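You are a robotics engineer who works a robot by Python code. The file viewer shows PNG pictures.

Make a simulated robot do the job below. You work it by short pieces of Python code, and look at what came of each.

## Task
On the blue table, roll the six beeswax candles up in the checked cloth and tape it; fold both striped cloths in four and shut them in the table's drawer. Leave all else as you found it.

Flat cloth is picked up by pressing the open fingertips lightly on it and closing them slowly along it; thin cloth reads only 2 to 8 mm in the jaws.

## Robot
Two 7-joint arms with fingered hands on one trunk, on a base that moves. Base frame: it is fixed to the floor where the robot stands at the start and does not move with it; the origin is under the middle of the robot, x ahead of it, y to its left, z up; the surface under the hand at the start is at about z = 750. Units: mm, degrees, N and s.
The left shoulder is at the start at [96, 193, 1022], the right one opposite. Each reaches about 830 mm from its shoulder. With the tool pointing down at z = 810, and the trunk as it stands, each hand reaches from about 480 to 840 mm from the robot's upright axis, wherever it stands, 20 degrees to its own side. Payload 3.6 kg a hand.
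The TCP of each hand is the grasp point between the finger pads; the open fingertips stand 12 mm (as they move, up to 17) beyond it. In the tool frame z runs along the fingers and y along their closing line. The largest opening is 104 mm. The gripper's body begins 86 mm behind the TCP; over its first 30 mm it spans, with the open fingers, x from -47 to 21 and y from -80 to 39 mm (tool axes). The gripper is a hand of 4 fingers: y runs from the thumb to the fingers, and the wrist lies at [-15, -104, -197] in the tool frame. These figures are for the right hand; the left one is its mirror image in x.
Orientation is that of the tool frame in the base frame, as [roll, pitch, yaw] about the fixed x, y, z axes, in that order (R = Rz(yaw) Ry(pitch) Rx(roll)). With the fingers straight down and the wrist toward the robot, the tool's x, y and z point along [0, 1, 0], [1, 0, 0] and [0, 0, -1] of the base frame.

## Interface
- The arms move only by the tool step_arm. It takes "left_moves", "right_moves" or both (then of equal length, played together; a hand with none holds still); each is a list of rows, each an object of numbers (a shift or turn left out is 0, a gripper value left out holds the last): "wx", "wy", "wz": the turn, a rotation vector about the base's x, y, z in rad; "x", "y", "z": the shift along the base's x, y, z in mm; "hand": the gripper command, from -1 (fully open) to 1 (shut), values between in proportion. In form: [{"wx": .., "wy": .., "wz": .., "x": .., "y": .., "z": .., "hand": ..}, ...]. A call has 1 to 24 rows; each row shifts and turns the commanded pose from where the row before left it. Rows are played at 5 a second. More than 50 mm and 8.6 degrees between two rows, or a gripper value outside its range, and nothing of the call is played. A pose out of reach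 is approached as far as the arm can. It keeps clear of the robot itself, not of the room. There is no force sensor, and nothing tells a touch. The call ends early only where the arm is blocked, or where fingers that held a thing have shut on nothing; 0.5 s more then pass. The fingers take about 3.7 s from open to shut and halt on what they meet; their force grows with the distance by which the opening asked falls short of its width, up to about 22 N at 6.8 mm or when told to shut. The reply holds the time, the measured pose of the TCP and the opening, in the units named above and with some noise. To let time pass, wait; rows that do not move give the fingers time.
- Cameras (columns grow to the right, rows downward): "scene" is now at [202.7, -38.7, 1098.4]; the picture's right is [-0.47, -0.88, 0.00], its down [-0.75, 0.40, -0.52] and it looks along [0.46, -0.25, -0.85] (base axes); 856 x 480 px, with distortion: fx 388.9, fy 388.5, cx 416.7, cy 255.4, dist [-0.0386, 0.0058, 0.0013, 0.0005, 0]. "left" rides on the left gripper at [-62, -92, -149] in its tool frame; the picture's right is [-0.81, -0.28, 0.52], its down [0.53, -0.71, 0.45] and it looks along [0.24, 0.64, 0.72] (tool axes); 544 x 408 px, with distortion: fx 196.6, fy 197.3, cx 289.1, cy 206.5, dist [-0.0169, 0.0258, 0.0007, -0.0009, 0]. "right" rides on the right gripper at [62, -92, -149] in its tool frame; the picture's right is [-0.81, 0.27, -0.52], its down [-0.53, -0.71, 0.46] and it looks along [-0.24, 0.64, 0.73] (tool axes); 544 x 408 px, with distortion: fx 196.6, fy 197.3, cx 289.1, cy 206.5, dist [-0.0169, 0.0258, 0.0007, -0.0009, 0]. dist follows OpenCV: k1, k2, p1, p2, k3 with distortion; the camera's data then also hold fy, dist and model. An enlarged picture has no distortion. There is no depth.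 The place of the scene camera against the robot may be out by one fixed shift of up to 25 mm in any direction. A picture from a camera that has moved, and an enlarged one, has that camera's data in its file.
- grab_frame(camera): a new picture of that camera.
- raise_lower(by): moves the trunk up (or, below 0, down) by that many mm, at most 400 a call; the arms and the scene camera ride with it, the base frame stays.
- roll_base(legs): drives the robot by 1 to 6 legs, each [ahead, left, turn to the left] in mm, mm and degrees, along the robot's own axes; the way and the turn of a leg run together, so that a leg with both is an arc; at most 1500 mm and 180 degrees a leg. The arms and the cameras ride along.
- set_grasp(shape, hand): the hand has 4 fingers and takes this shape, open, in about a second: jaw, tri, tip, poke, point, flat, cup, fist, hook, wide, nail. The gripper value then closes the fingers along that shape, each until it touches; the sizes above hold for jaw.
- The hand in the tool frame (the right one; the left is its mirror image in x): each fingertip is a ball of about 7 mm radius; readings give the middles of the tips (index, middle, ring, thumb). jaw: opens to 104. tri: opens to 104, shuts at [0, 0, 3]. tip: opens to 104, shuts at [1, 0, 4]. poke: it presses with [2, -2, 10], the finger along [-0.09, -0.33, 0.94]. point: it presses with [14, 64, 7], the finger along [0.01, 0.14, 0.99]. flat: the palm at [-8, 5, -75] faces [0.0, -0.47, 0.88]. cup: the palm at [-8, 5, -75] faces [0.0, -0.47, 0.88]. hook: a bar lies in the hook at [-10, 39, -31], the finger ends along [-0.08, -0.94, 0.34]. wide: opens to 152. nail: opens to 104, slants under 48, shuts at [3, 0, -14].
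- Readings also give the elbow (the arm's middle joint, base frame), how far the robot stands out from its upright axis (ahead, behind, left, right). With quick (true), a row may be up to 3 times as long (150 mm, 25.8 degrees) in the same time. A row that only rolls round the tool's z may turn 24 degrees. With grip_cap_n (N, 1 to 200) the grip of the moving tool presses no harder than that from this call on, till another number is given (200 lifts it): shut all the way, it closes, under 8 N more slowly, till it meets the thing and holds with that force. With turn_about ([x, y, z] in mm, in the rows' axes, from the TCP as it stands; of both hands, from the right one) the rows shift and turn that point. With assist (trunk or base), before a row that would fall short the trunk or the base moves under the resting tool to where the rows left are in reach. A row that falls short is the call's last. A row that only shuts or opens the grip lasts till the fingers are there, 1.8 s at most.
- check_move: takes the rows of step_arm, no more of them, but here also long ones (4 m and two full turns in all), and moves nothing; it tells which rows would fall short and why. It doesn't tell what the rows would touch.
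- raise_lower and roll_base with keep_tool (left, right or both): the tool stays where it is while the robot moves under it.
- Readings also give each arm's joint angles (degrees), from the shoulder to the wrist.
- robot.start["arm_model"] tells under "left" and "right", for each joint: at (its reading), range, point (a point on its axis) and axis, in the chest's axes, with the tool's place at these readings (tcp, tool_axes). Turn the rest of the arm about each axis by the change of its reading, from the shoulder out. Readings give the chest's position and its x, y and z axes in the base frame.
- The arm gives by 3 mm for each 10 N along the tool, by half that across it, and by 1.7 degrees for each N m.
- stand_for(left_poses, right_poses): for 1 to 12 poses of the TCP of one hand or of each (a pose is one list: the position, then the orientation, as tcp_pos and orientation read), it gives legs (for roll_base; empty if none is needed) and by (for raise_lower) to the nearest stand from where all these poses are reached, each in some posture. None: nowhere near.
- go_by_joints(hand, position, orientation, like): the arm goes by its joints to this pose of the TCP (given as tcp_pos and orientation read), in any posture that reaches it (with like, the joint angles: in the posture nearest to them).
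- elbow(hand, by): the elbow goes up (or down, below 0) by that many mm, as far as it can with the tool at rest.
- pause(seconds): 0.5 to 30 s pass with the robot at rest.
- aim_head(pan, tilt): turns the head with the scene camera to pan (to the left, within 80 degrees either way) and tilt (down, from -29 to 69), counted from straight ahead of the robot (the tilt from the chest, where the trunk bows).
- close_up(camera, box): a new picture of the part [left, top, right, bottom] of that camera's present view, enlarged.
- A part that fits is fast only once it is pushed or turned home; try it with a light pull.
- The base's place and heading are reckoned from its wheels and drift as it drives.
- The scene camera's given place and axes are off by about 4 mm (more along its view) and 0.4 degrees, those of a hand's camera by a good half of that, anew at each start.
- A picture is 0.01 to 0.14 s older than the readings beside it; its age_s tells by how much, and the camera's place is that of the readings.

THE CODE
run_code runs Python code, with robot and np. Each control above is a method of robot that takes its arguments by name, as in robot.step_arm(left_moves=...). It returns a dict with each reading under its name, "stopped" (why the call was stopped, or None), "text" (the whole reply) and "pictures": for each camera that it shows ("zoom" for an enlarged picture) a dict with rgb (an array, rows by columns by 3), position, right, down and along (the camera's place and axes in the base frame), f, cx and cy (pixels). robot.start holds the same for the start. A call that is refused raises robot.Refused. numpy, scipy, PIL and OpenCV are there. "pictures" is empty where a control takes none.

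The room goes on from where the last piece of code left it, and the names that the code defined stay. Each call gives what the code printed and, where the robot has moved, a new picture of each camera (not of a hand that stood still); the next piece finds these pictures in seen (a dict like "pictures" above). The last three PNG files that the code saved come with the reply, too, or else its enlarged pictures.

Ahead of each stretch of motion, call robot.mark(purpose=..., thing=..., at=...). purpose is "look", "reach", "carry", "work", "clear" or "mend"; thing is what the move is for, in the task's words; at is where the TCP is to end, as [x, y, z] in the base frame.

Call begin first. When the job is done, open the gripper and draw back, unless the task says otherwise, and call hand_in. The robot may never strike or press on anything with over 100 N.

Request:
begin()

```text
The code runs in /workdir/runs/start0.
t: 0.0
left_tcp_pos: [573.4, 42.3, 863.0]
left_orientation: [180.0, -0.1, 90.1]
left_width: 103.7
left_shape: jaw
left_fingertips: [[-5.7, 58.5, 2.3], [11.4, 59.2, 4.3], [27.6, 60.6, -0.5], [0.7, -58.7, 1.9]]
left_joint angles: [114.7, 28.5, -68.2, 108.4, 48.3, -97.2, 68.7]
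left_elbow: [379.0, 317.0, 972.0]
right_tcp_pos: [461.8, -353.4, 881.9]
right_orientation: [180.0, 0.0, 90.1]
right_width: 103.7
right_shape: jaw
right_fingertips: [[6.4, 57.6, 2.9], [-10.8, 59.1, 4.0], [-28.4, 58.9, 0.1], [0.3, -59.1, 2.0]]
right_joint angles: [24.4, 83.2, 28.5, 127.1, 73.5, -76.1, 34.8]
right_elbow: [116.0, -504.0, 994.0]
trunk travel left (down, up): [-249.0, 287.0]
robot x, y, heading: [-3.3, -1.0, -0.1]
stands out: [650.0, 290.0, 390.0, 570.0]
chest position: [80.1, -0.1, 1034.0]
chest axes: [[0.8009, 0.0, -0.5988], [0.0, 1.0, 0.0], [0.5988, 0.0, 0.8009]]
head pan, tilt: [-28.1, 58.5]
at 0 s; pictures: scene, right, left
```

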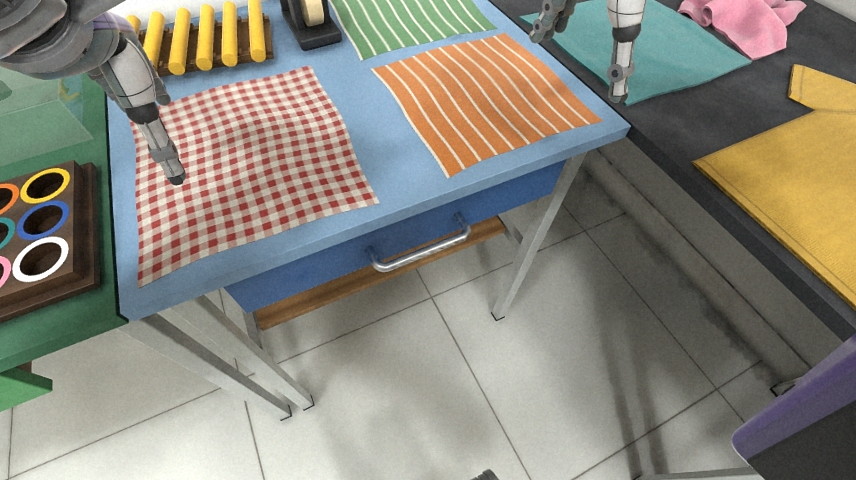

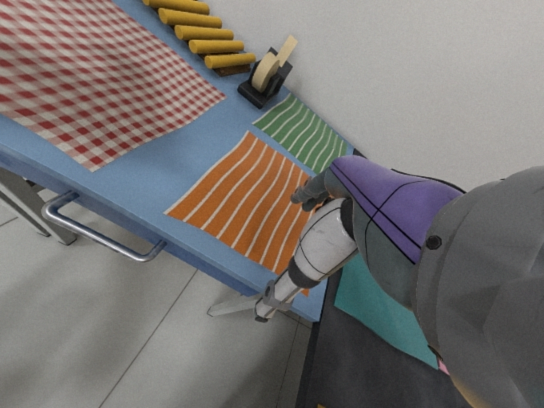

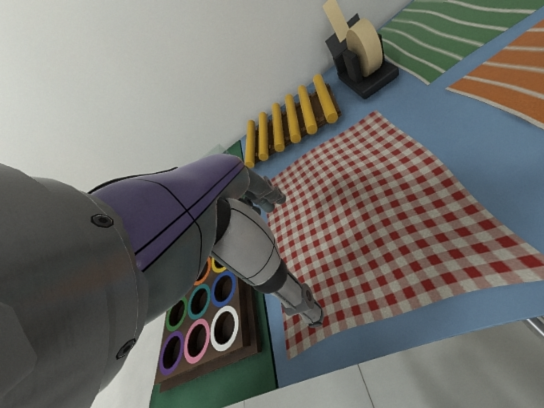

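```python
import json
for k,v in robot.start.items():
    if k not in('pictures','text'): print(k, v)
for c,p in robot.start['pictures'].items():
    print(c,{k:(v if k!='rgb' else v.shape) for k,v in p.items()})
print([m for m in dir(robot) if not m.startswith('_')])
robot.mark(purpose="look", thing="blue table", at=[573,42,863])
r=robot.aim_head(pan=-10,tilt=40)
print(r['text'])
```

```text
stopped None
t 0.0
left_tcp_pos [573.4, 42.3, 863.0]
left_orientation [180.0, -0.1, 90.1]
left_width 103.7
left_shape jaw
left_fingertips [[-5.7, 58.5, 2.3], [11.4, 59.2, 4.3], [27.6, 60.6, -0.5], [0.7, -58.7, 1.9]]
left_joint angles [114.7, 28.5, -68.2, 108.4, 48.3, -97.2, 68.7]
left_elbow [379.0, 317.0, 972.0]
right_tcp_pos [461.8, -353.4, 881.9]
right_orientation [180.0, 0.0, 90.1]
right_width 103.7
right_shape jaw
right_fingertips [[6.4, 57.6, 2.9], [-10.8, 59.1, 4.0], [-28.4, 58.9, 0.1], [0.3, -59.1, 2.0]]
right_joint angles [24.4, 83.2, 28.5, 127.1, 73.5, -76.1, 34.8]
right_elbow [116.0, -504.0, 994.0]
trunk travel left (down, up) [-249.0, 287.0]
robot x, y, heading [-3.3, -1.0, -0.1]
stands out [650.0, 290.0, 390.0, 570.0]
chest position [80.1, -0.1, 1034.0]
chest axes [[0.8009, 0.0, -0.5988], [0.0, 1.0, 0.0], [0.5988, 0.0, 0.8009]]
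head pan, tilt [-28.1, 58.5]
arm_model {'left': {'at': [114.67, 28.45, -68.19, 108.4, 48.32, -97.23, 68.75], 'range': [[-66.0, 170.0], [-23.0, 147.0], [-147.0, 147.0], [2.0, 144.0], [-164.0, 164.0], [-115.0, 115.0], [-172.0, 172.0]], 'point': [[20.0, 124.6, 0.0], [20.0, 192.6, 0.0], [94.8, 237.2, 34.3], [276.5, 317.4, 129.7], [299.2, 237.9, 179.7], [295.7, 56.7, 254.0], [348.5, 56.9, 238.6]], 'axis': [[0.0, -1.0, 0.0], [-0.4174, 0.0, 0.9087], [-0.799, -0.4764, -0.367], [0.5484, -0.3266, -0.7698], [0.018, 0.925, -0.3797], [-0.2598, -0.3624, -0.8951], [-0.9601, -0.0026, 0.2797]], 'slides': [False, False, False, False, False, False, False], 'tcp': [497.4, 42.3, 158.5], 'tool_axes': [[-0.0025, 1.0, 0.0008], [0.8012, 0.0015, 0.5985], [0.5984, 0.0021, -0.8012]]}, 'right': {'at': [24.35, 83.24, 28.55, 127.09, 73.47, -76.12, 34.75], 'range': [[-66.0, 170.0], [-23.0, 147.0], [-147.0, 147.0], [2.0, 144.0], [-164.0, 164.0], [-115.0, 115.0], [-172.0, 172.0]], 'point': [[20.0, -124.6, 0.0], [20.0, -192.6, 0.0], [24.5, -285.6, -10.0], [52.8, -504.1, -10.3], [106.3, -477.1, 65.6], [195.0, -368.6, 202.3], [247.8, -368.6, 186.9]], 'axis': [[0.0, -1.0, 0.0], [-0.911, 0.0, -0.4123], [0.0485, -0.9931, -0.1072], [-0.795, -0.1034, 0.5977], [0.453, 0.5541, 0.6984], [0.1604, -0.8213, 0.5475], [0.96, 0.0009, -0.2799]], 'slides': [False, False, False, False, False, False, False], 'tcp': [396.7, -353.4, 106.8], 'tool_axes': [[-0.0011, 1.0, -0.0003], [0.8013, 0.001, 0.5982], [0.5982, 0.0004, -0.8013]]}}
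scene {'position': array([ 202.7,  -38.7, 1098.4]), 'right': array([-0.4713, -0.882 ,  0.    ]), 'down': array([-0.7517,  0.4017, -0.523 ]), 'along': array([ 0.4612, -0.2465, -0.8523]), 'f': 388.9, 'cx': 416.7, 'cy': 255.4, 'fy': 388.5, 'dist': array([-0.0386,  0.0058,  0.0013,  0.0005,  0.    ]), 'model': 'radial', 'age_s': 0.04, 'rgb': (480, 856, 3)}
right {'position': array([ 369.2, -292.3, 1030.6]), 'right': array([ 0.2759, -0.8104,  0.5168]), 'down': array([-0.7128, -0.5332, -0.4556]), 'along': array([ 0.6447, -0.2427, -0.7248]), 'f': 196.6, 'cx': 289.1, 'cy': 206.5, 'fy': 197.3, 'dist': array([-0.0169,  0.0258,  0.0007, -0.0009,  0.    ]), 'model': 'radial', 'age_s': 0.048, 'rgb': (408, 544, 3)}
left {'position': array([ 481.9,  -19.5, 1011.4]), 'right': array([-0.274 , -0.8096, -0.5192]), 'down': array([-0.714 ,  0.5329, -0.4541]), 'along': array([ 0.6444,  0.2463, -0.724 ]), 'f': 196.6, 'cx': 289.1, 'cy': 206.5, 'fy': 197.3, 'dist': array([-0.0169,  0.0258,  0.0007, -0.0009,  0.    ]), 'model': 'radial', 'age_s': 0.019, 'rgb': (408, 544, 3)}
['Refused', 'start']
t: 1.2
left_tcp_pos: [573.4, 42.3, 863.0]
left_orientation: [180.0, -0.1, 90.1]
left_width: 103.7
left_shape: jaw
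left_fingertips: [[-5.7, 58.5, 2.3], [11.4, 59.2, 4.3], [27.6, 60.6, -0.5], [0.7, -58.7, 1.9]]
left_joint angles: [114.7, 28.5, -68.2, 108.4, 48.3, -97.2, 68.8]
left_elbow: [379.0, 317.0, 972.0]
right_tcp_pos: [461.8, -353.4, 881.9]
right_orientation: [180.0, 0.0, 90.1]
right_width: 103.7
right_shape: jaw
right_fingertips: [[6.4, 57.6, 2.9], [-10.8, 59.1, 4.0], [-28.4, 58.9, 0.1], [0.3, -59.1, 2.0]]
right_joint angles: [24.3, 83.2, 28.5, 127.1, 73.5, -76.1, 34.8]
right_elbow: [116.0, -504.0, 994.0]
trunk travel left (down, up): [-249.0, 287.0]
robot x, y, heading: [-3.3, -1.0, -0.1]
stands out: [650.0, 290.0, 390.0, 570.0]
chest position: [80.1, -0.1, 1034.0]
chest axes: [[0.8009, 0.0, -0.5988], [0.0, 1.0, 0.0], [0.5988, 0.0, 0.8009]]
head pan, tilt: [-10.0, 40.0]
at 1 s; pictures: scene
```

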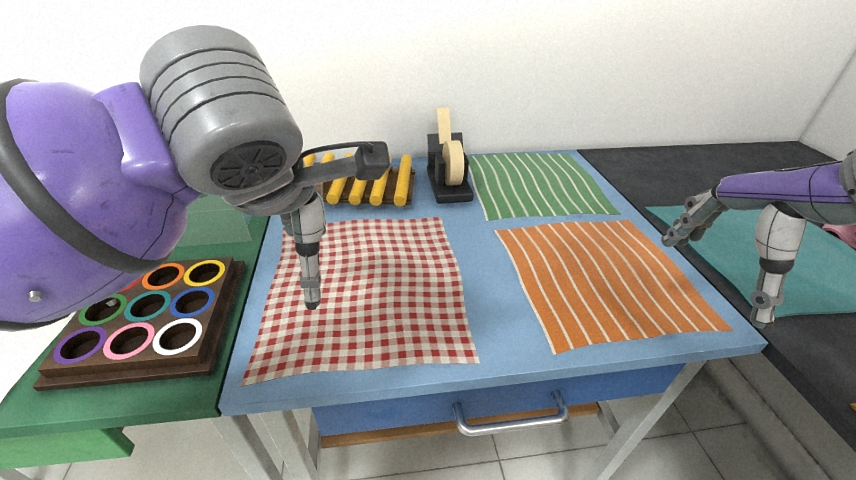

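```python
import numpy as np, cv2
from PIL import Image
from scipy.spatial.transform import Rotation as Rot
np.set_printoptions(precision=1,suppress=True,linewidth=150)
def ray(p,u,v):
    f=p['f']; fy=p.get('fy',f) or f
    K=np.array([[f,0,p['cx']],[0,fy,p['cy']],[0,0,1.]])
    d=p.get('dist',None)
    if d is None: x,y=(u-p['cx'])/f,(v-p['cy'])/fy
    else: x,y=cv2.undistortPoints(np.array([[[u,v]]],float),K,np.array(d,float))[0,0]
    w=np.array(p['right'])*x+np.array(p['down'])*y+np.array(p['along'])
    return np.array(p['position'],float),w/np.linalg.norm(w)
def onz(p,u,v,z=750):
    o,w=ray(p,u,v); return o+w*(z-o[2])/w[2]
def proj(p,P):
    P=np.atleast_2d(np.array(P,float))-np.array(p['position'])
    c=np.stack([P@np.array(p['right']),P@np.array(p['down']),P@np.array(p['along'])],1)
    f=p['f']; fy=p.get('fy',f) or f
    K=np.array([[f,0,p['cx']],[0,fy,p['cy']],[0,0,1.]])
    d=p.get('dist',None)
    d=np.zeros(5) if d is None else np.array(d,float)
    return cv2.projectPoints(c,np.zeros(3),np.zeros(3),K,d)[0][:,0,:]
def tri(*obs):
    A=np.zeros((3,3));b=np.zeros(3);rs=[]
    for p,u,v in obs:
        o,w=ray(p,u,v);M=np.eye(3)-np.outer(w,w);A+=M;b+=M@o;rs.append((o,M))
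    X=np.linalg.solve(A,b)
    return X,[round(float(np.linalg.norm(M@(X-o))),1) for o,M in rs]
def save(im,name): Image.fromarray(np.ascontiguousarray(im).astype(np.uint8)).save(name)
def zoom(cam,box,name=None):
    r=robot.close_up(camera=cam,box=box); p=r['pictures']['zoom']
    if name: save(p['rgb'],name)
    return p
S1=seen['scene']; L0=robot.start['pictures']['left']; R0=robot.start['pictures']['right']; S0=robot.start['pictures']['scene']
Z1=zoom('scene',[400,95,510,215],'z1.png')
Z2=zoom('left',[300,0,420,110],'z2.png')
Z3=zoom('right',[215,20,325,120],'z3.png')
print({k:(v if k!='rgb' else v.shape) for k,v in Z1.items()})
```

```text
{'position': array([ 233.7,  -18.3, 1128.7]), 'right': array([-0.2, -1. ,  0. ]), 'down': array([-0.6,  0.1, -0.8]), 'along': array([ 0.8, -0.1, -0.6]), 'f': 1531.1, 'cx': 275.8, 'cy': 638.5, 'age_s': 0.046, 'rgb': (479, 856, 3)}
at 1 s; pictures: z1.png, z2.png, z3.png
```

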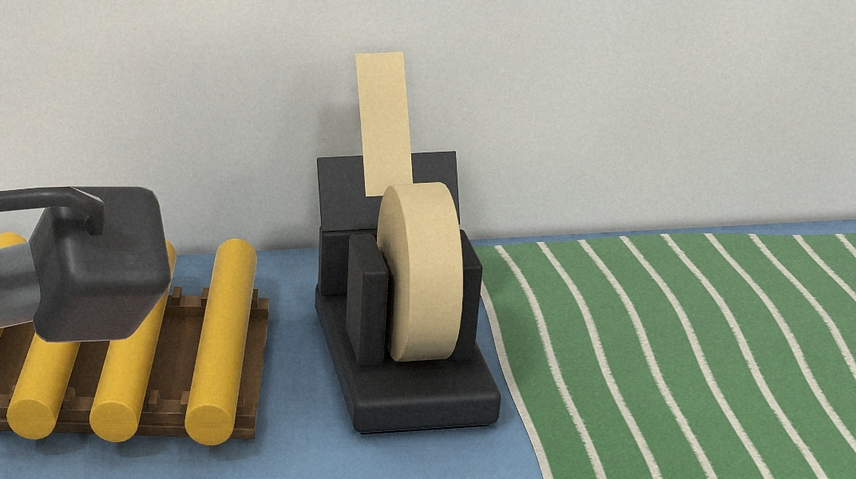

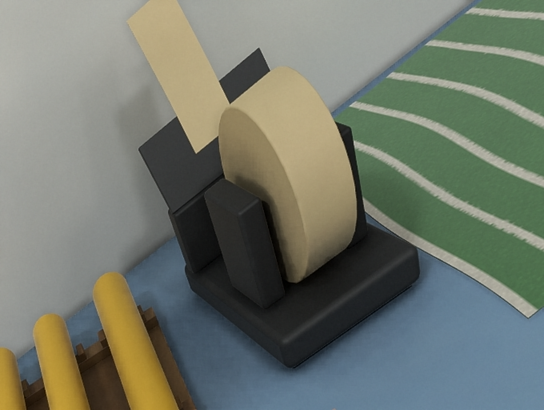

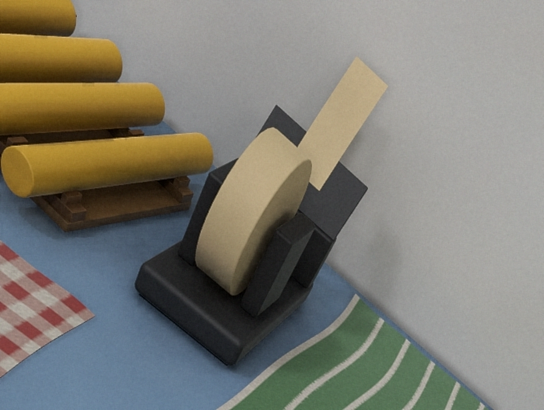

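```python
print('tape TL',tri((Z1,356,54),(Z2,127,21),(Z3,358,57)))
print('tape TR',tri((Z1,403,52),(Z3,388,86)))
print('tape BL',tri((Z1,366,196),(Z2,196,153)))
print('tape BR',tri((Z1,413,194),(Z3,319,190)))
print('plate TL',tri((Z1,317,158),(Z2,138,148),(Z3,276,105)))
print('plate TR',tri((Z1,456,151),(Z2,260,48),(Z3,368,187)))
print('candle1 near',tri((Z1,209,424),(Z3,16,171)))
print('green NL',tri((S1,486,220),(L0,430,83),(R0,252,124),(S0,361,59)))
print('orange FL',tri((S1,494,230),(L0,447,88),(R0,248,131),(S0,372,69)))
print('orange NL',tri((S1,554,353),(R0,165,212),(S0,448,177)))
print('check FR',tri((S1,439,217),(L0,376,111),(R0,226,97),(S0,312,66)))
print('check NR',tri((S1,479,363),(R0,92,171),(S0,379,203)))
print('check NL',tri((S1,242,385),(L0,289,358),(S0,138,286)))
for n,uv in dict(gNL=(486,220),gNR=(621,214),gFR=(569,153),gFL=(468,155),oFL=(494,230),oFR=(629,220),oNR=(733,330),oNL=(554,353),cFR=(439,217),cNR=(479,363),cNL=(242,385),cFL=(283,224),tNL=(218,405),tNR=(768,343),tFR=(577,150)).items(): print(n,onz(S1,*uv))
Z4=zoom('scene',[290,340,710,480],'z4.png')
Z5=zoom('left',[230,60,360,180],'z5.png')
Z6=zoom('right',[130,0,270,90],'z6.png')
```

```text
tape TL (array([ 983.6, -187.1,  871.1]), [9.2, 7.0, 3.0])
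tape TR (array([ 967. , -211.6,  872.7]), [5.1, 5.1])
tape BL (array([ 955. , -188.8,  808.4]), [7.8, 7.8])
tape BR (array([ 926.3, -209.4,  818.4]), [5.4, 5.4])
plate TL (array([ 954.2, -162.2,  831.8]), [9.1, 7.0, 2.6])
plate TR (array([ 949.7, -231.8,  832.1]), [9.1, 6.4, 3.1])
candle1 near (array([809. , -90. , 772.4]), [5.3, 5.3])
green NL (array([ 766.3, -234.6,  744.4]), [5.4, 6.6, 4.7, 5.9])
orange FL (array([ 736.3, -238.8,  743.4]), [5.0, 6.4, 6.0, 7.2])
orange NL (array([ 482. , -227.3,  744.1]), [3.1, 8.4, 5.4])
check FR (array([ 788.5, -156. ,  744.3]), [4.8, 7.3, 5.7, 9.1])
check NR (array([ 484. , -134.9,  745. ]), [3.1, 8.2, 5.2])
check NL (array([504.3, 138. , 739.3]), [4.2, 7.6, 3.5])
gNL [ 749.5 -229.1  750. ]
gNR [ 727.1 -469.6  750. ]
gFR [ 969.7 -493.9  750. ]
gFL [ 996.5 -267.5  750. ]
oFL [ 719.6 -233.2  750. ]
oFR [ 707.9 -472.9  750. ]
oNR [ 465.4 -463.   750. ]
oNL [ 474.7 -224.1  750. ]
cFR [ 772.1 -152.2  750. ]
cNR [ 477.2 -133.5  750. ]
cNL [494.1 129.7 750. ]
cFL [798.1 110.9 750. ]
tNL [473.7 151.1 750. ]
tNR [ 439.7 -490.7  750. ]
tFR [ 981.4 -519.6  750. ]
at 1 s; pictures: z4.png, z5.png, z6.png
```

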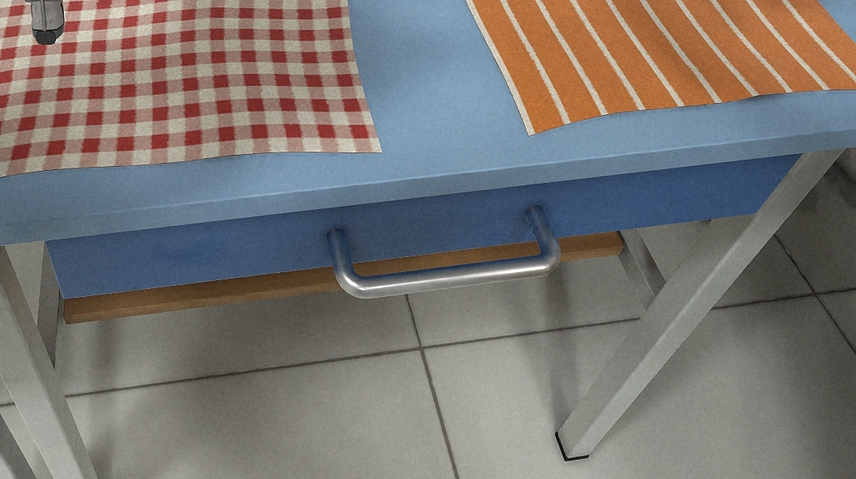

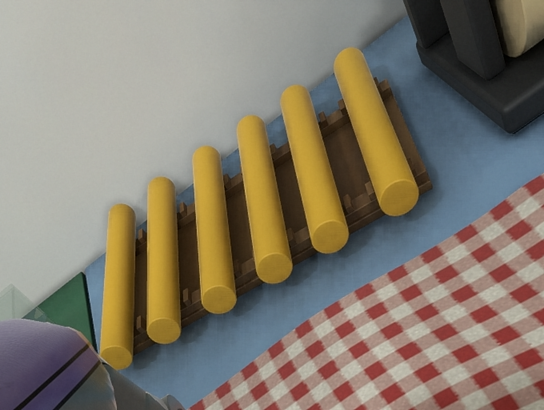

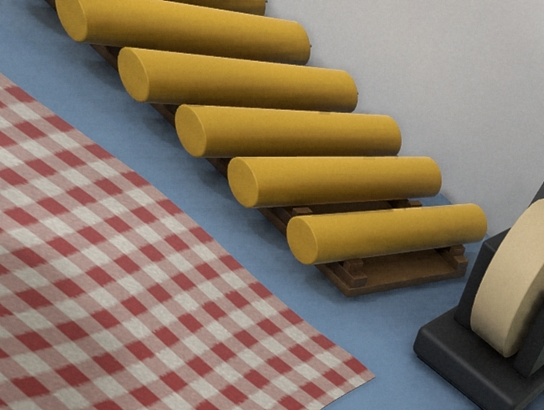

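```python
A1=zoom('scene',[230,190,520,400],'a1.png')
A2=zoom('right',[70,70,270,230],'a2.png')
A3=zoom('left',[344,60,544,300],'a3.png')
```

```text
at 1 s; pictures: a1.png, a2.png, a3.png
```

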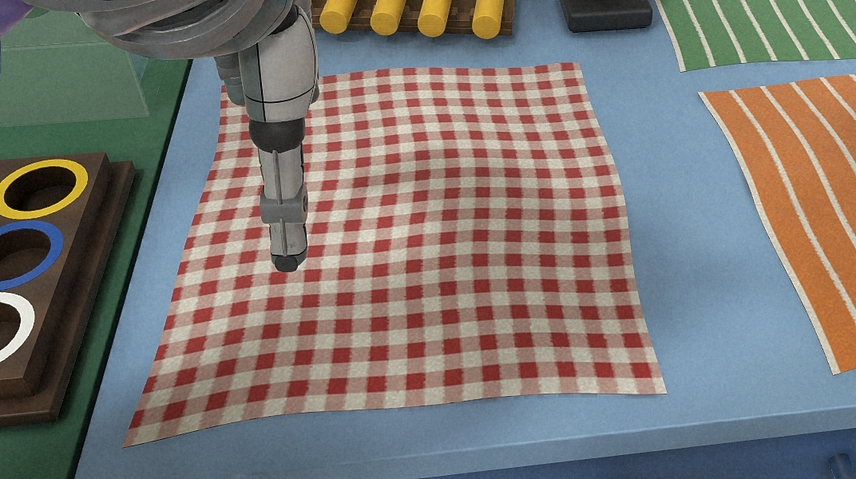

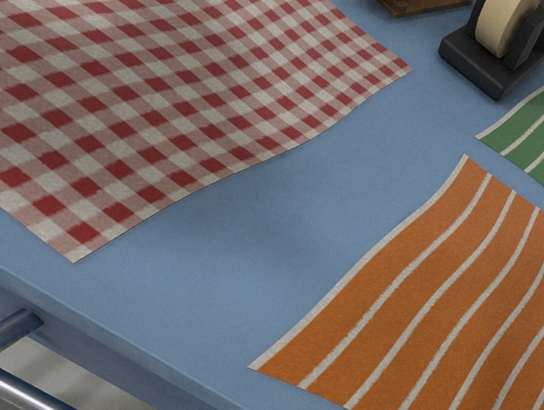

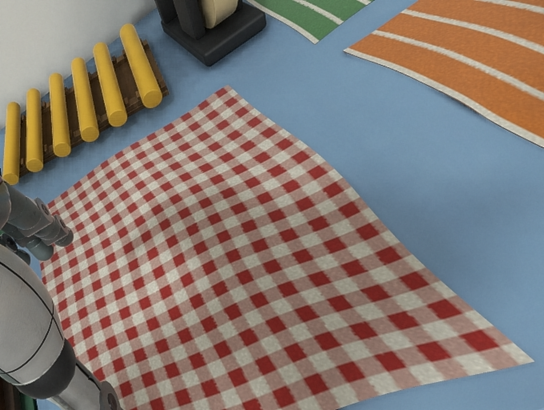

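```python
from scipy.optimize import least_squares
pts={
'cFR':[('s',A1,580,63),('r',A2,412,70),('l',A3,228,85),('s',S0,312,66)],
'cNR':[('s',A1,667,393),('r',A2,73,263),('l',A3,535,361),('s',S0,379,203)],
'cNL':[('s',A1,122,446),('l',L0,289,358),('s',S0,138,286)],
'gNL':[('s',A1,681,72),('r',A2,475,137),('l',A3,316,43),('s',S0,361,59)],
'oFL':[('s',A1,698,93),('r',A2,466,154),('l',A3,344,51),('s',S0,372,69)],
'oNL':[('s',A1,834,375),('r',A2,247,366),('s',S0,448,177)],
'tTL':[('s',Z1,356,54),('l',Z2,127,21),('r',Z3,358,57)],
'tTR':[('s',Z1,403,52),('r',Z3,388,86)],
'tBL':[('s',Z1,366,196),('l',Z2,196,153)],
'tBR':[('s',Z1,413,194),('r',Z3,319,190)],
'pTL':[('s',Z1,317,158),('l',Z2,138,148),('r',Z3,276,105)],
'pTR':[('s',Z1,456,151),('l',Z2,260,48),('r',Z3,368,187)],
'c1':[('s',Z1,209,424),('l',Z5,399,198),('r',Z6,302,240)],
'c2':[('s',Z1,115,421),('l',Z5,329,237),('r',Z6,243,183)],
'c3':[('s',Z1,32,419),('l',Z5,274,268),('r',Z6,191,131)],
'c4':[('l',Z5,219,300),('r',Z6,133,74)],
}
def adj(p,dp,dr):
    q=dict(p); B=np.stack([p['right'],p['down'],p['along']],1)
    B2=B@Rot.from_rotvec(dr).as_matrix()
    q['right'],q['down'],q['along']=B2.T; q['position']=np.array(p['position'])+dp; return q
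def adjc(c,p,x):
    B=np.stack([p['right'],p['down'],p['along']],1)
    i='slr'.index(c); dp=B@x[6*i:6*i+3]; dr=np.radians(x[6*i+3:6*i+6])
    if c=='s': dp=dp+x[18:21]
    return adj(p,dp,dr)
def res(x,pts,out=False):
    r=[];O={}
    for n,obs in pts.items():
        ob=[(adjc(c,p,x),u,v) for c,p,u,v in obs]
        X,e=tri(*ob);O[n]=(X,e)
        for p,u,v in ob:
            r+=list((proj(p,X)[0]-[u,v])/p['f']/0.0015)
    r+=list(x[:18]/np.array([3,3,4,.3,.3,.3]+[1.5,1.5,2,.18,.18,.18]*2))+list(x[18:21]/12)
    return O if out else np.array(r)
sol=least_squares(res,np.zeros(21),args=(pts,)); CAL=sol.x
print(np.round(CAL,2).tolist(),sol.cost)
for n,v in res(CAL,pts,True).items(): print(n,v)
```

```text
[0.07, 0.81, -1.18, 0.21, 0.05, -0.39, 0.48, -0.54, 1.69, -0.07, 0.17, 0.0, -0.25, 0.23, -1.96, 0.04, 0.0, -0.05, 5.33, 6.03, 8.39] 17.2701621933256
cFR (array([ 791.4, -154.2,  749.7]), [0.6, 0.5, 0.9, 1.1])
cNR (array([ 488.5, -132.5,  748.6]), [0.9, 0.0, 0.1, 0.9])
cNL (array([506.3, 140.8, 746.6]), [0.5, 0.2, 0.5])
gNL (array([ 767.6, -229.7,  750.1]), [0.6, 0.8, 0.2, 1.3])
oFL (array([ 738.6, -234.1,  749.6]), [0.7, 0.6, 0.3, 1.1])
oNL (array([ 483.7, -223.2,  751.1]), [0.4, 0.0, 0.4])
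tTL (array([ 992.1, -185.1,  872.6]), [0.6, 0.4, 0.3])
tTR (array([ 991.2, -208.4,  872.5]), [0.1, 0.1])
tBL (array([ 941.9, -181. ,  820. ]), [0.1, 0.1])
tBR (array([ 947.1, -206.3,  817.2]), [0.0, 0.0])
pTL (array([ 960.8, -160. ,  833.3]), [0.4, 0.5, 0.3])
pTR (array([ 956.1, -230.1,  834. ]), [0.6, 0.6, 0.2])
c1 (array([821.9, -84.7, 771.8]), [0.1, 0.1, 0.1])
c2 (array([832. , -42.9, 771.4]), [0.6, 0.7, 0.2])
c3 (array([840.3,  -6.6, 771.6]), [0.7, 0.5, 0.2])
c4 (array([849. ,  32.9, 771.9]), [0.2, 0.2])
at 1 s; pictures: none, as the robot has not moved
```

```python
def cs(p): return adjc('s',p,CAL)
def cl(p): return adjc('l',p,CAL)
def cr(p): return adjc('r',p,CAL)
s1=cs(S1)
for n,uv in dict(gNL=(486,220),gNR=(621,214),gFR=(569,153),gFL=(468,155),oFL=(494,230),oFR=(629,220),oNR=(733,330),oNL=(554,353),cFR=(439,217),cNR=(479,363),cNL=(242,385),cFL=(283,224),tNL=(218,405),tNR=(768,343),tFR=(577,150)).items(): print(n,onz(s1,*uv))
z5=cl(Z5)
near=[(399,198),(329,237),(274,268),(219,300),(164,331),(117,357)]
far=[(349,62),(295,98),(251,128),(206,158),(161,189),(121,214)]
for a,b in zip(near,far):
    A=onz(z5,*a,771.7);B=onz(z5,*b,771.7);print(A,B,np.linalg.norm(A-B),np.degrees(np.arctan2(*(B-A)[1::-1])))
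z1=cs(Z1)
print(onz(z1,209,424,771.7),onz(z1,235,257,771.7), 'dia',(233-185)/Z1['f']*np.dot(onz(z1,209,424,771.7)-z1['position'],z1['along']))
z6=cr(Z6)
print(onz(z6,302,240,771.7),onz(z6,474,223,771.7))
B1=zoom('right',[20,170,190,290],'b1.png')
B2=zoom('scene',[440,370,590,450],'b2.png')
B3=zoom('scene',[450,130,780,370],'b3.png')
```

```text
gNL [ 770.6 -229.6  750. ]
gNR [ 750.4 -479.2  750. ]
gFR [1002.9 -504.5  750. ]
gFL [1027.  -268.9  750. ]
oFL [ 739.8 -233.9  750. ]
oFR [ 730.5 -482.6  750. ]
oNR [ 479.4 -472.5  750. ]
oNL [ 487.1 -225.1  750. ]
cFR [ 792.9 -150.2  750. ]
cNR [ 488.9 -131.8  750. ]
cNL [504.1 137.7 750. ]
cFL [816.3 120.  750. ]
tNL [483.1 159.4 750. ]
tNR [ 453.  -501.3  750. ]
tFR [1015.5 -531.3  750. ]
[821.8 -84.7 771.7] [ 987.1 -123.8  771.7] 169.868753730691 -13.330373679702394
[832.2 -42.4 771.7] [997.1 -81.7 771.7] 169.5343132343023 -13.430906918425308
[840.7  -6.2 771.7] [1004.9  -44.9  771.7] 168.67164816811263 -13.250695681705455
[849.   32.9 771.7] [1014.3   -5.2  771.7] 169.60689935572972 -12.99108536727097
[858.9  74.9 771.7] [1022.9   37.4  771.7] 168.22766311616797 -12.859734862736003
[868.4 113.3 771.7] [1034.6   76.8  771.7] 170.20791792163257 -12.373535294195916
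[821.9 -84.8 771.7] [ 984.8 -121.3  771.7] dia 21.496432002913014
[822.2 -84.7 771.7] [ 983.9 -122.3  771.7]
at 1 s; pictures: b1.png, b2.png, b3.png
```

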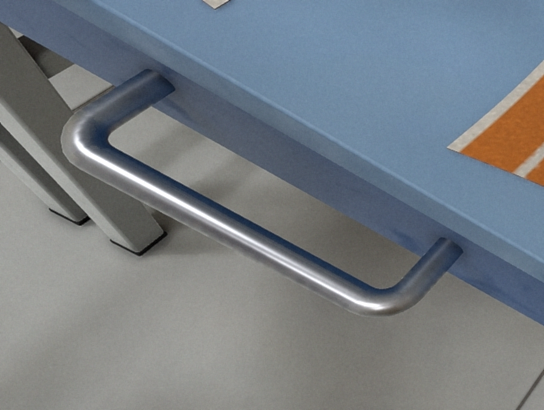

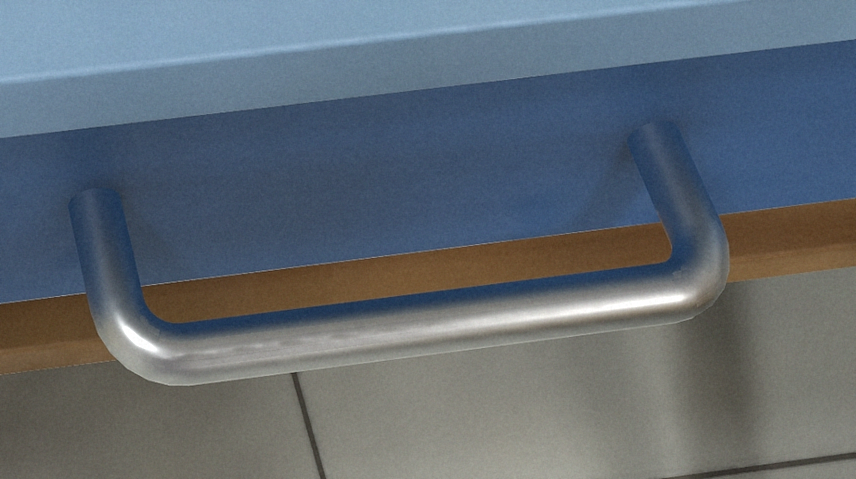

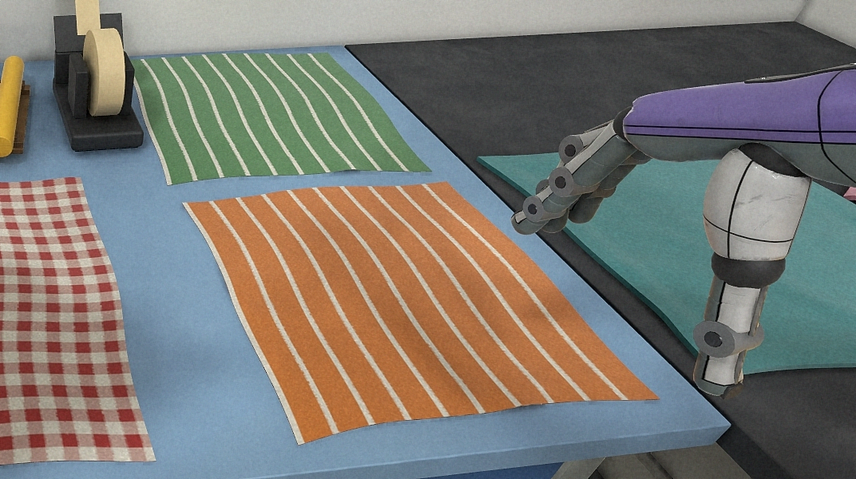

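```python
b1=cr(B1);b2=cs(B2);b3=cs(B3)
print('L root',tri((b1,160,82),(b2,95,203)))
print('R root',tri((b1,450,250),(b2,654,138)))
print('L corner',tri((b1,76,141),(b2,138,356)))
print('R corner',tri((b1,388,310),(b2,712,287)))
for n,uv in dict(gNL=(169,185),gNR=(432,171),gFR=(329,53),gFL=(131,59),oFL=(183,203),oFR=(447,181),oNR=(659,399),oNL=(299,444),tNR=(731,421),tFR=(345,45),edge=(300,471)).items(): print(n,onz(b3,*uv))
print('table edge',onz(b2,0,78),onz(b2,680,2))
z4=cs(Z4)
# drawer front corners, on plane through handle roots
def onplane(p,u,v,P0,n):
    o,w=ray(p,u,v); n=np.array(n,float); return o+w*np.dot(np.array(P0)-o,n)/np.dot(w,n)
P0=tri((b1,160,82),(b2,95,203))[0]; n=[np.cos(np.radians(-2.7)),np.sin(np.radians(-2.7)),0]
for uv in [(62,298),(47,241),(768,212),(800,155)]: print(onplane(z4,*uv,P0,n))
```

```text
L root (array([ 478.2, -107.5,  682.3]), [0.2, 0.2])
R root (array([ 471.4, -237.6,  682.5]), [0.9, 0.9])
L corner (array([ 444.1, -107.8,  681.9]), [0.4, 0.4])
R corner (array([ 437.5, -234.2,  682.4]), [0.3, 0.3])
gNL [ 767.5 -230.3  750. ]
gNR [ 749.6 -479.4  750. ]
gFR [1000.4 -502.5  750. ]
gFL [1022.2 -265.5  750. ]
oFL [ 738.9 -234.   750. ]
oFR [ 732.3 -483.5  750. ]
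oNR [ 478.8 -472.8  750. ]
oNL [ 485.  -223.7  750. ]
tNR [ 455.5 -504.2  750. ]
tFR [1018.2 -532.2  750. ]
edge [ 466.8 -215.8  750. ]
table edge [471.6 -81.2 750. ] [ 465.4 -222.8  750. ]
[486.5  67.8 642. ]
[486.4  65.7 712.3]
[ 463.6 -417.7  644.8]
[ 464.1 -407.5  714.6]
at 1 s; pictures: none, as the robot has not moved
```

```python
AM=robot.start['arm_model']
R_DOWN=np.array([[0,1,0],[1,0,0],[0,0,-1.]]).T
def Rz(a): return Rot.from_euler('z',a,degrees=True).as_matrix()
def Ry(a): return Rot.from_euler('y',a,degrees=True).as_matrix()
def Rx(a): return Rot.from_euler('x',a,degrees=True).as_matrix()
def ori(yaw=0,ty=0,tx=0):
    # yaw about base z from the default; ty / tx: turns about the tool's own y / x
    return Rz(yaw)@R_DOWN@Rx(tx)@Ry(ty)
def rpy(R): return Rot.from_matrix(R).as_euler('xyz',degrees=True)
def Rof(o): return Rot.from_euler('xyz',o,degrees=True).as_matrix()
def pose(p,R): return [float(v) for v in list(p)+list(rpy(R))]
def SF(l=None,r=None):
    kw={}
    if l: kw['left_poses']=l
    if r: kw['right_poses']=r
    try: return robot.stand_for(**kw)['text']
    except robot.Refused as e: return 'refused '+str(e)
CAND=[np.array(c) for c in [(903.5,-103.7,771.7),(913.7,-61.6,771.7),(922.2,-25.2,771.7),(931,14.2,771.7),(940.5,56.2,771.7),(950,95,771.7)]]
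print(SF(l=[pose(c,ori(-103)) for c in CAND]))
print(SF(r=[pose(c,ori(77)) for c in CAND]))
print(SF(l=[pose(c,ori(-103)) for c in CAND]+[pose([x,0,762],ori(-3)) for x in (600,720)]))
print(SF(r=[pose(c,ori(77)) for c in CAND]+[pose([x,0,762],ori(-3)) for x in (600,720)]))
print(SF(l=[pose([x,100,762],ori(-3)) for x in (520,800)],r=[pose([x,-100,762],ori(-3)) for x in (520,800)]))
G1=zoom('scene',[0,120,300,420],'g1.png')
G2=zoom('left',[130,120,300,400],'g2.png')
```

```text
legs: [[375.0, -150.0, 0.0], [0.0, 0.0, -15.0]]
by: 0.0
legs: [[300.0, -75.0, 0.0], [0.0, 0.0, 30.0]]
by: -100.0
legs: [[375.0, -150.0, 0.0], [0.0, 0.0, -30.0]]
by: 200.0
legs: [[300.0, -75.0, 0.0], [0.0, 0.0, 30.0]]
by: 100.0
legs: [[75.0, 0.0, 0.0]]
by: -200.0
at 1 s; pictures: scene, g1.png, g2.png
```

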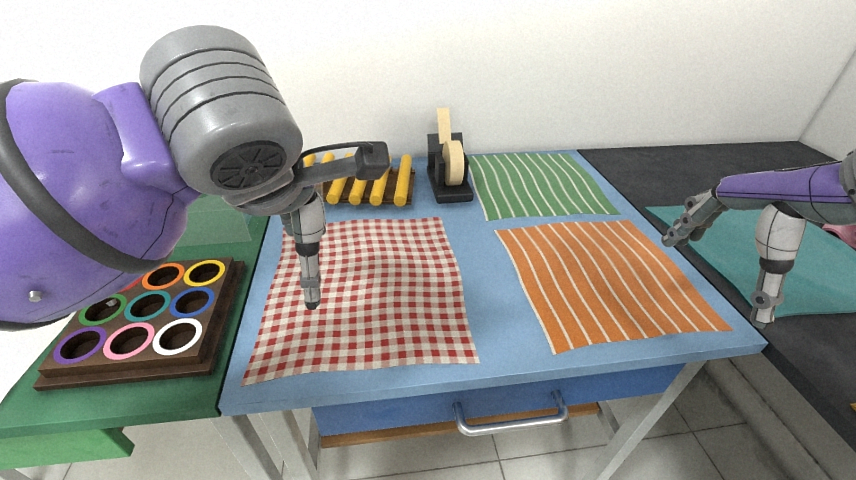

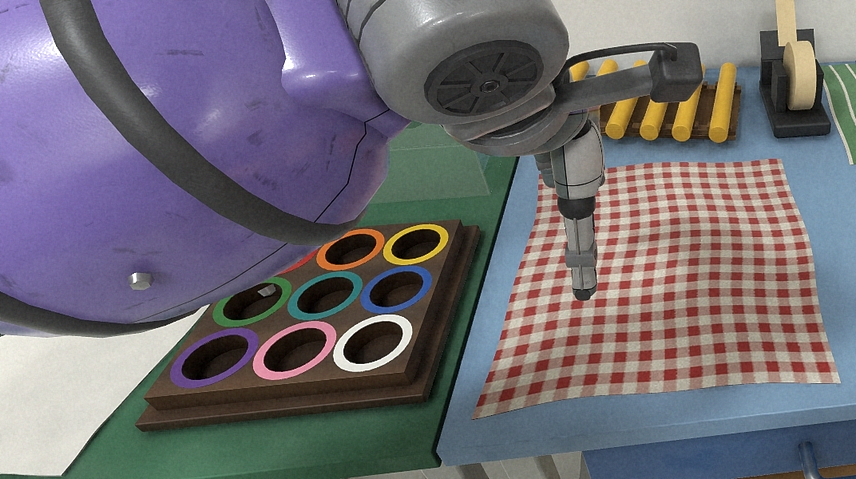

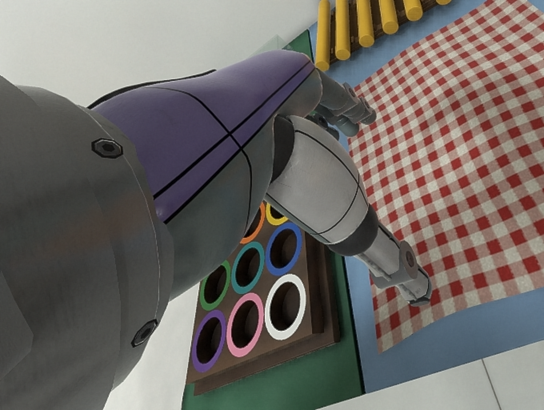

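```python
print(onz(cs(S0),485,472,100),onz(cs(S0),485,472,200), onz(cs(S0),693,161,750),onz(cs(S0),855,340,750))
for uv in [(305,404),(286,416),(497,317),(782,392)]: print('foot',onz(cs(S0),*uv,0))
def fk(h,q):
    m=AM[h]; R=np.eye(3); t=np.zeros(3); P=[];A=[]
    for i in range(7):
        a=np.array(m['axis'][i]); a=a/np.linalg.norm(a); p=np.array(m['point'][i])
        P.append(R@p+t);A.append(R@a)
        th=np.radians(q[i]-m['at'][i]); K=np.array([[0,-a[2],a[1]],[a[2],0,-a[0]],[-a[1],a[0],0]])
        Ri=np.eye(3)+np.sin(th)*K+(1-np.cos(th))*K@K
        t=R@(p-Ri@p)+t; R=R@Ri
    return R@np.array(m['tcp'])+t, R@np.array(m['tool_axes']).T, np.array(P),np.array(A)
def ik(h,chest,p,R,q0,iters=60):
    cp,cR=chest; pl=cR.T@(np.array(p)-cp); Rl=cR.T@R
    rg=np.array(AM[h]['range']); q=np.array(q0,float)
    for it in range(iters):
        t,Rt,P,A=fk(h,q)
        e=np.r_[pl-t,200*Rot.from_matrix(Rl@Rt.T).as_rotvec()]
        if np.linalg.norm(e)<0.5: break
        J=np.r_[np.cross(A,t-P).T,200*A.T]
        w=np.ones(7)
        for k in range(2):
            Jw=J*w; dq=w*(Jw.T@np.linalg.solve(Jw@Jw.T+100*np.eye(6),e))
            dq=np.degrees(dq); 
            bad=((q<=rg[:,0]+2.01)&(dq<0))|((q>=rg[:,1]-2.01)&(dq>0))
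            if not bad.any(): break
            w[bad]=0
        s=np.abs(dq).max(); 
        if s>15: dq*=15/s
        q=np.clip(q+dq,rg[:,0]+2,rg[:,1]-2)
    t,Rt,P,A=fk(h,q)
    e=np.r_[pl-t,200*Rot.from_matrix(Rl@Rt.T).as_rotvec()]
    return q,np.linalg.norm(e),(cR@P.T).T+cp
CH0=(np.array(robot.start['chest position']),np.array(robot.start['chest axes']).T)
def chest_at(x,y,h=0,dz=0):
    return (Rz(h)@CH0[0]+[x,y,dz],Rz(h)@CH0[1])
Q0={h:AM[h]['at'] for h in AM}
for h in AM:
    t,Rt,P,A=fk(h,Q0[h]); print(h,(CH0[1]@P.T).T+CH0[0])
for bx in (150,200,250,300):
  for h,yaw,sg in (('left',-103,1),('right',77,-1)):
    for tl in (0,15,30):
        out=[]
        for c in (CAND[0],CAND[2],CAND[5]):
            R=Rz(-13)@Ry(-tl)@Rz(13)@ori(yaw)
            q,e,P=ik(h,chest_at(bx,0),c,R,Q0[h]); out.append((round(e),int(q[3]),int(q[5])))
        print(bx,h,tl,out)
```

```text
[ 168.6 -193.2  100. ] [ 172.4 -177.2  200. ] [ 362.8 -525.2  750. ] [ 112.5 -476.7  750. ]
foot [530.9 135.5   0. ]
foot [525.  191.5   0. ]
foot [ 500.5 -470.1    0. ]
foot [  -73.1 -1062.1     0. ]
left [[  96.1  124.5 1022. ]
 [  96.1  192.5 1022. ]
 [ 176.6  237.1 1004.7]
 [ 379.2  317.3  972.3]
 [ 427.3  237.8  998.8]
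 [ 469.    56.6 1060.4]
 [ 502.1   56.8 1016.4]]
right [[  96.1 -124.7 1022. ]
 [  96.1 -192.7 1022. ]
 [  93.7 -285.7 1011.3]
 [ 116.2 -504.2  994.1]
 [ 204.5 -477.2 1022.9]
 [ 357.4 -368.7 1079.3]
 [ 390.5 -368.7 1035.3]]
150 left 0 [(104, 4, -76), (98, 7, -79), (114, 19, -84)]
150 left 15 [(66, 19, -65), (61, 23, -67), (77, 4, -76)]
150 left 30 [(25, 6, -56), (25, 19, -59), (42, 19, -65)]
150 right 0 [(107, 55, -47), (170, 60, -44), (293, 62, -30)]
150 right 15 [(81, 60, -40), (137, 66, -36), (277, 66, -28)]
150 right 30 [(45, 68, -28), (133, 68, -34), (255, 70, -25)]
200 left 0 [(51, 10, -73), (61, 19, -81), (73, 20, -86)]
200 left 15 [(22, 4, -69), (21, 4, -73), (31, 9, -77)]
200 left 30 [(0, 43, -51), (0, 43, -55), (0, 24, -67)]
200 right 0 [(66, 59, -52), (133, 65, -49), (257, 67, -33)]
200 right 15 [(37, 66, -44), (113, 69, -43), (238, 72, -31)]
200 right 30 [(0, 77, -28), (81, 77, -37), (217, 77, -29)]
250 left 0 [(23, 19, -79), (21, 19, -83), (34, 4, -91)]
250 left 15 [(0, 43, -65), (0, 44, -69), (0, 30, -78)]
250 left 30 [(0, 67, -44), (0, 68, -49), (0, 59, -58)]
250 right 0 [(26, 65, -55), (95, 70, -52), (219, 73, -35)]
250 right 15 [(0, 78, -35), (67, 78, -46), (199, 78, -33)]
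250 right 30 [(0, 92, -13), (26, 89, -29), (182, 85, -33)]
300 left 0 [(0, 41, -77), (0, 43, -81), (0, 30, -90)]
300 left 15 [(0, 67, -60), (0, 68, -64), (0, 61, -72)]
300 left 30 [(0, 83, -40), (0, 85, -44), (0, 79, -52)]
300 right 0 [(0, 78, -46), (54, 78, -55), (172, 80, -43)]
300 right 15 [(0, 94, -27), (20, 88, -48), (164, 86, -37)]
300 right 30 [(0, 106, -9), (0, 99, -35), (115, 95, -38)]
at 1 s; pictures: none, as the robot has not moved
```

```python
robot.mark(purpose="look", thing="floor under the blue table", at=[573,42,863])
r=robot.aim_head(pan=-10,tilt=69)
S2=r['pictures']['scene']; print(S2['position'],S2['along'])
```

```text
Traceback (most recent call last):
  File "code10", line 3, in <module>
    S2=r['pictures']['scene']; print(S2['position'],S2['along'])
       ~~~~~~~~~~~~~^^^^^^^^^
KeyError: 'scene'
at 3 s; pictures: scene
```

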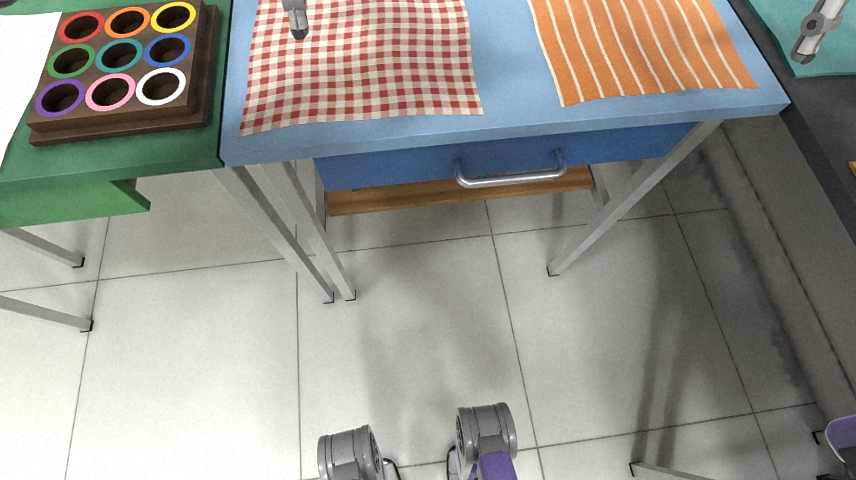

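```python
S2=seen['scene']; s2=cs(S2); s0=cs(S0); print(S2['position'],S2['along'])
for z in (0,100,200,300,400,500,600):
    print(z,onz(s2,486,404,z),onz(s2,346,430,z),onz(s0,482,472,z))
print('bar',tri((s2,328,216),(s0,260,329),(s1,322,448)),tri((s2,594,188),(s0,506,232),(s1,600,412)))
print('feet',onz(s2,350,299,0),onz(s2,553,275,0),onz(s2,329,302,0),onz(s2,632,470,0))
K1=zoom('scene',[290,360,560,480],'k1.png')
K2=zoom('scene',[280,120,720,320],'k2.png')
```

```text
[ 194.8  -11.4 1085.2] [ 0.4 -0.1 -0.9]
0 [ 177.3 -190.9    0. ] [176.  180.6   0. ] [ 168.3 -202.5    0. ]
100 [ 179.2 -173.9  100. ] [178.1 163.6 100. ] [ 171.8 -187.1  100. ]
200 [ 181.2 -156.9  200. ] [180.2 146.7 200. ] [ 175.3 -171.7  200. ]
300 [ 183.2 -140.   300. ] [182.3 129.7 300. ] [ 178.8 -156.3  300. ]
400 [ 185.2 -123.   400. ] [184.4 112.7 400. ] [ 182.3 -141.   400. ]
500 [ 187.2 -106.1  500. ] [186.5  95.7 500. ] [ 185.7 -125.6  500. ]
600 [189.2 -89.1 600. ] [188.6  78.7 600. ] [ 189.2 -110.2  600. ]
bar (array([585.9, 106.3, 395.8]), [2.4, 1.4, 2.2]) (array([ 587.9, -483.1,  336.6]), [1.1, 2.6, 1.9])
feet [522.4 132.3   0. ] [ 494.6 -471.6    0. ] [523.5 193.3   0. ] [ -41.8 -520.2    0. ]
at 3 s; pictures: k1.png, k2.png
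```

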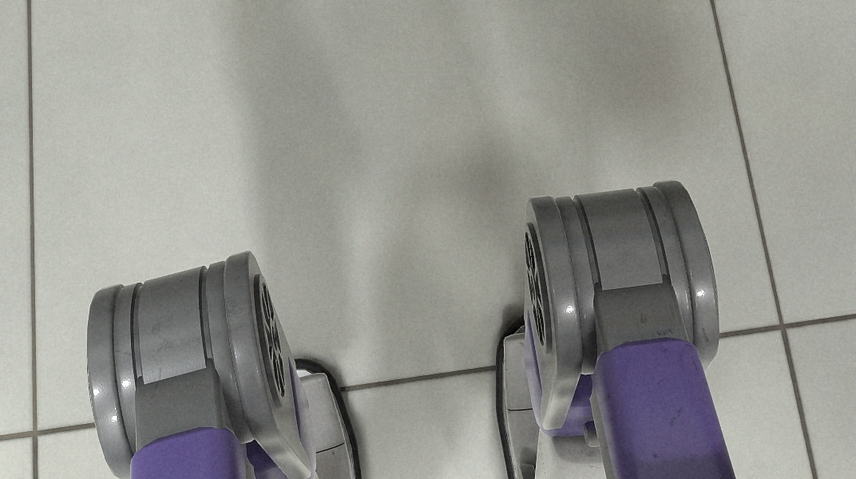

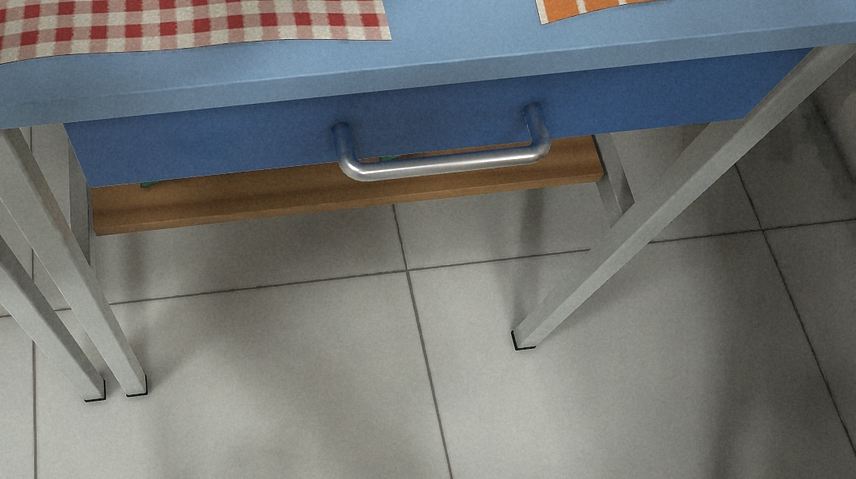

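```python
import time
rng=np.random.default_rng(0)
def ikbest(h,chest,p,R,seeds):
    best=None
    for s in seeds:
        q,e,P=ik(h,chest,p,R,s,40)
        if best is None or e<best[1]: best=(q,e,P)
        if e<1: break
    return best
SEED={'left':[Q0['left'],[30,80,-30,110,-70,-70,-30],[90,60,-60,60,30,-80,-60],[100,90,-60,110,60,-80,120]],
      'right':[Q0['right'],[114,28,68,108,-48,-97,-68],[90,60,60,60,-30,-80,60],[100,90,60,110,-60,-80,-120]]}
t0=time.time()
for h,ypick,yplaces in (('left',-103,(-3,-183)),('right',77,(-3,177))):
  for bx,by,hd in [(300,0,0),(300,-100,0),(330,-150,-15),(330,-150,-30),(300,-50,-30),(300,50,-30),(300,-75,30),(280,-50,45),(300,-150,30),(250,-100,45)]:
    ch=chest_at(bx,by,hd)
    a=[round(ikbest(h,ch,c,ori(ypick),SEED[h])[1]) for c in (CAND[0],CAND[5])]
    if max(a)>60: continue
    b=[[round(ikbest(h,ch,[x,-5,762],ori(y),SEED[h])[1]) for x in (610,700)] for y in yplaces]
    print(h,(bx,by,hd),a,b)
print(time.time()-t0)
```

```text
left (300, 0, 0) [0, 0] [[24, 0], [0, 0]]
left (300, -100, 0) [0, 0] [[77, 21], [0, 0]]
left (330, -150, -15) [0, 0] [[140, 85], [0, 0]]
left (330, -150, -30) [0, 0] [[119, 98], [26, 0]]
left (300, -50, -30) [0, 0] [[120, 81], [0, 0]]
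left (300, 50, -30) [0, 0] [[58, 35], [0, 0]]
right (300, 0, 0) [0, 0] [[134, 0], [45, 75]]
right (300, -100, 0) [0, 9] [[120, 2], [180, 197]]
right (300, -75, 30) [0, 0] [[41, 21], [0, 0]]
right (280, -50, 45) [0, 0] [[89, 64], [0, 0]]
right (300, -150, 30) [0, 0] [[4, 0], [0, 0]]
right (250, -100, 45) [0, 0] [[56, 25], [0, 0]]
1.8097379207611084
at 3 s; pictures: none, as the robot has not moved
```

```python
def crop(p,box,k=4,gain=1.0):
    im=p['rgb'][box[1]:box[3],box[0]:box[2]]
    im=cv2.resize(im,None,fx=k,fy=k,interpolation=cv2.INTER_CUBIC).astype(float)
    return np.clip((im-im.mean())*gain+im.mean()*max(1,gain**.5),0,255)
save(crop(S0,[0,30,160,220],4,1.6),'c1.png'); save(crop(G1,[340,100,560,240],4,1.6),'c2.png'); save(crop(G2,[220,10,340,90],6,2),'c3.png')
for by in (0,-50):
  ch=chest_at(300,by,0); q=np.array(Q0['left'])
  path=[([873,by+42,863],0),([890,-40,850],-50),(CAND[0]+[0,0,50],-103),(CAND[0],-103),(CAND[0]+[0,0,50],-103),([780,-50,820],-143),([650,-5,800],-183),([620,-5,762],-183),([780,50,820],-143),(CAND[5],-103)]
  for p,y in path:
    q,e,P=ik('left',ch,p,ori(y),q); print(by,np.array(p),y,q,round(e),'elbow',P[3],'wrist',P[5])
```

```text
0 [873  42 863] 0 [114.6  28.5 -68.1 108.5  48.3 -97.1  68.8] 0 elbow [679.  317.7 972. ] wrist [ 768.6   57.  1060.2]
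0 [890 -40 850] -50 [114.5  22.7 -68.2  91.2  69.3 -71.   14.8] 0 elbow [689.9 287.9 969.1] wrist [ 834.4   49.6 1047.2]
0 [ 903.5 -103.7  821.7] -103 [117.6  -1.4 -65.5  42.5  98.1 -82.  -62.7] 0 elbow [705.3 158.1 984.2] wrist [ 941.7   -5.3 1018.9]
0 [ 903.5 -103.7  771.7] -103 [113.1  -1.9 -66.8  40.9  96.8 -78.4 -66.3] 0 elbow [701.  155.4 959.8] wrist [941.5  -5.3 968.9]
0 [ 903.5 -103.7  821.7] -103 [117.6  -1.4 -65.5  42.6  98.1 -82.  -62.6] 0 elbow [705.3 158.2 984.1] wrist [ 941.6   -5.3 1018.9]
0 [780 -50 820] -143 [111.2  10.5 -65.6  74.3 106.2 -99.7 -76.9] 0 elbow [699.5 223.  949.7] wrist [ 872.5    1.  1017.2]
0 [650  -5 800] -183 [ 105.1   14.6  -69.8  103.1  111.1 -110.9  -87.7] 0 elbow [686.8 244.5 917.1] wrist [753.5 -25.5 997.2]
0 [620  -5 762] -183 [ 100.2   16.   -73.2  108.5  106.4 -106.9  -86.2] 0 elbow [675.  251.8 892. ] wrist [723.5 -25.5 959.2]
0 [780  50 820] -143 [ 108.3   25.2  -62.    84.   108.9 -104.3  -80.5] 0 elbow [678.5 302.1 941.9] wrist [ 872.5  100.8 1017.2]
0 [950.   95.  771.7] -103 [114.7  13.  -61.3  30.5  98.7 -91.3 -87.9] 0 elbow [701.9 237.6 970.8] wrist [988.  193.4 968.9]
-50 [873  -8 863] 0 [114.6  28.5 -68.1 108.5  48.3 -97.1  68.8] 0 elbow [679.  267.7 972. ] wrist [ 768.6    7.  1060.2]
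-50 [890 -40 850] -50 [113.4  30.3 -66.7  95.   72.6 -70.7  10.8] 0 elbow [673.9 277.  967.6] wrist [ 834.4   49.6 1047.2]
-50 [ 903.5 -103.7  821.7] -103 [116.    7.5 -65.5  51.9  99.7 -83.3 -61.9] 0 elbow [705.7 156.7 975.5] wrist [ 941.6   -5.3 1018.9]
-50 [ 903.5 -103.7  771.7] -103 [111.6   7.2 -66.8  50.5  98.2 -79.8 -65.4] 0 elbow [701.1 154.7 951.1] wrist [941.6  -5.3 968.9]
-50 [ 903.5 -103.7  821.7] -103 [116.    7.5 -65.4  51.9  99.7 -83.4 -61.9] 0 elbow [705.7 156.6 975.5] wrist [ 941.6   -5.3 1018.9]
-50 [780 -50 820] -143 [ 110.5   18.4  -65.2   80.1  108.5 -101.   -78.4] 0 elbow [691.6 216.1 948.2] wrist [ 872.5    0.8 1017.2]
-50 [650  -5 800] -183 [ 104.6   23.5  -68.9  109.2  113.  -111.8  -90.1] 0 elbow [675.  242.1 919.5] wrist [753.5 -25.5 997.2]
-50 [620  -5 762] -183 [  99.6   25.2  -72.   114.7  108.  -107.8  -88.9] 0 elbow [661.8 250.  895.5] wrist [723.5 -25.5 959.2]
-50 [780  50 820] -143 [ 108.1   32.4  -61.9   86.2  111.  -106.   -84.5] 0 elbow [663.2 287.7 946.1] wrist [ 872.5  100.8 1017.2]
-50 [950.   95.  771.7] -103 [115.3  16.9 -62.1  28.2 100.2 -94.  -93. ] 0 elbow [698.7 208.6 974.7] wrist [987.7 193.3 968.9]
at 3 s; pictures: c1.png, c2.png, c3.png
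```

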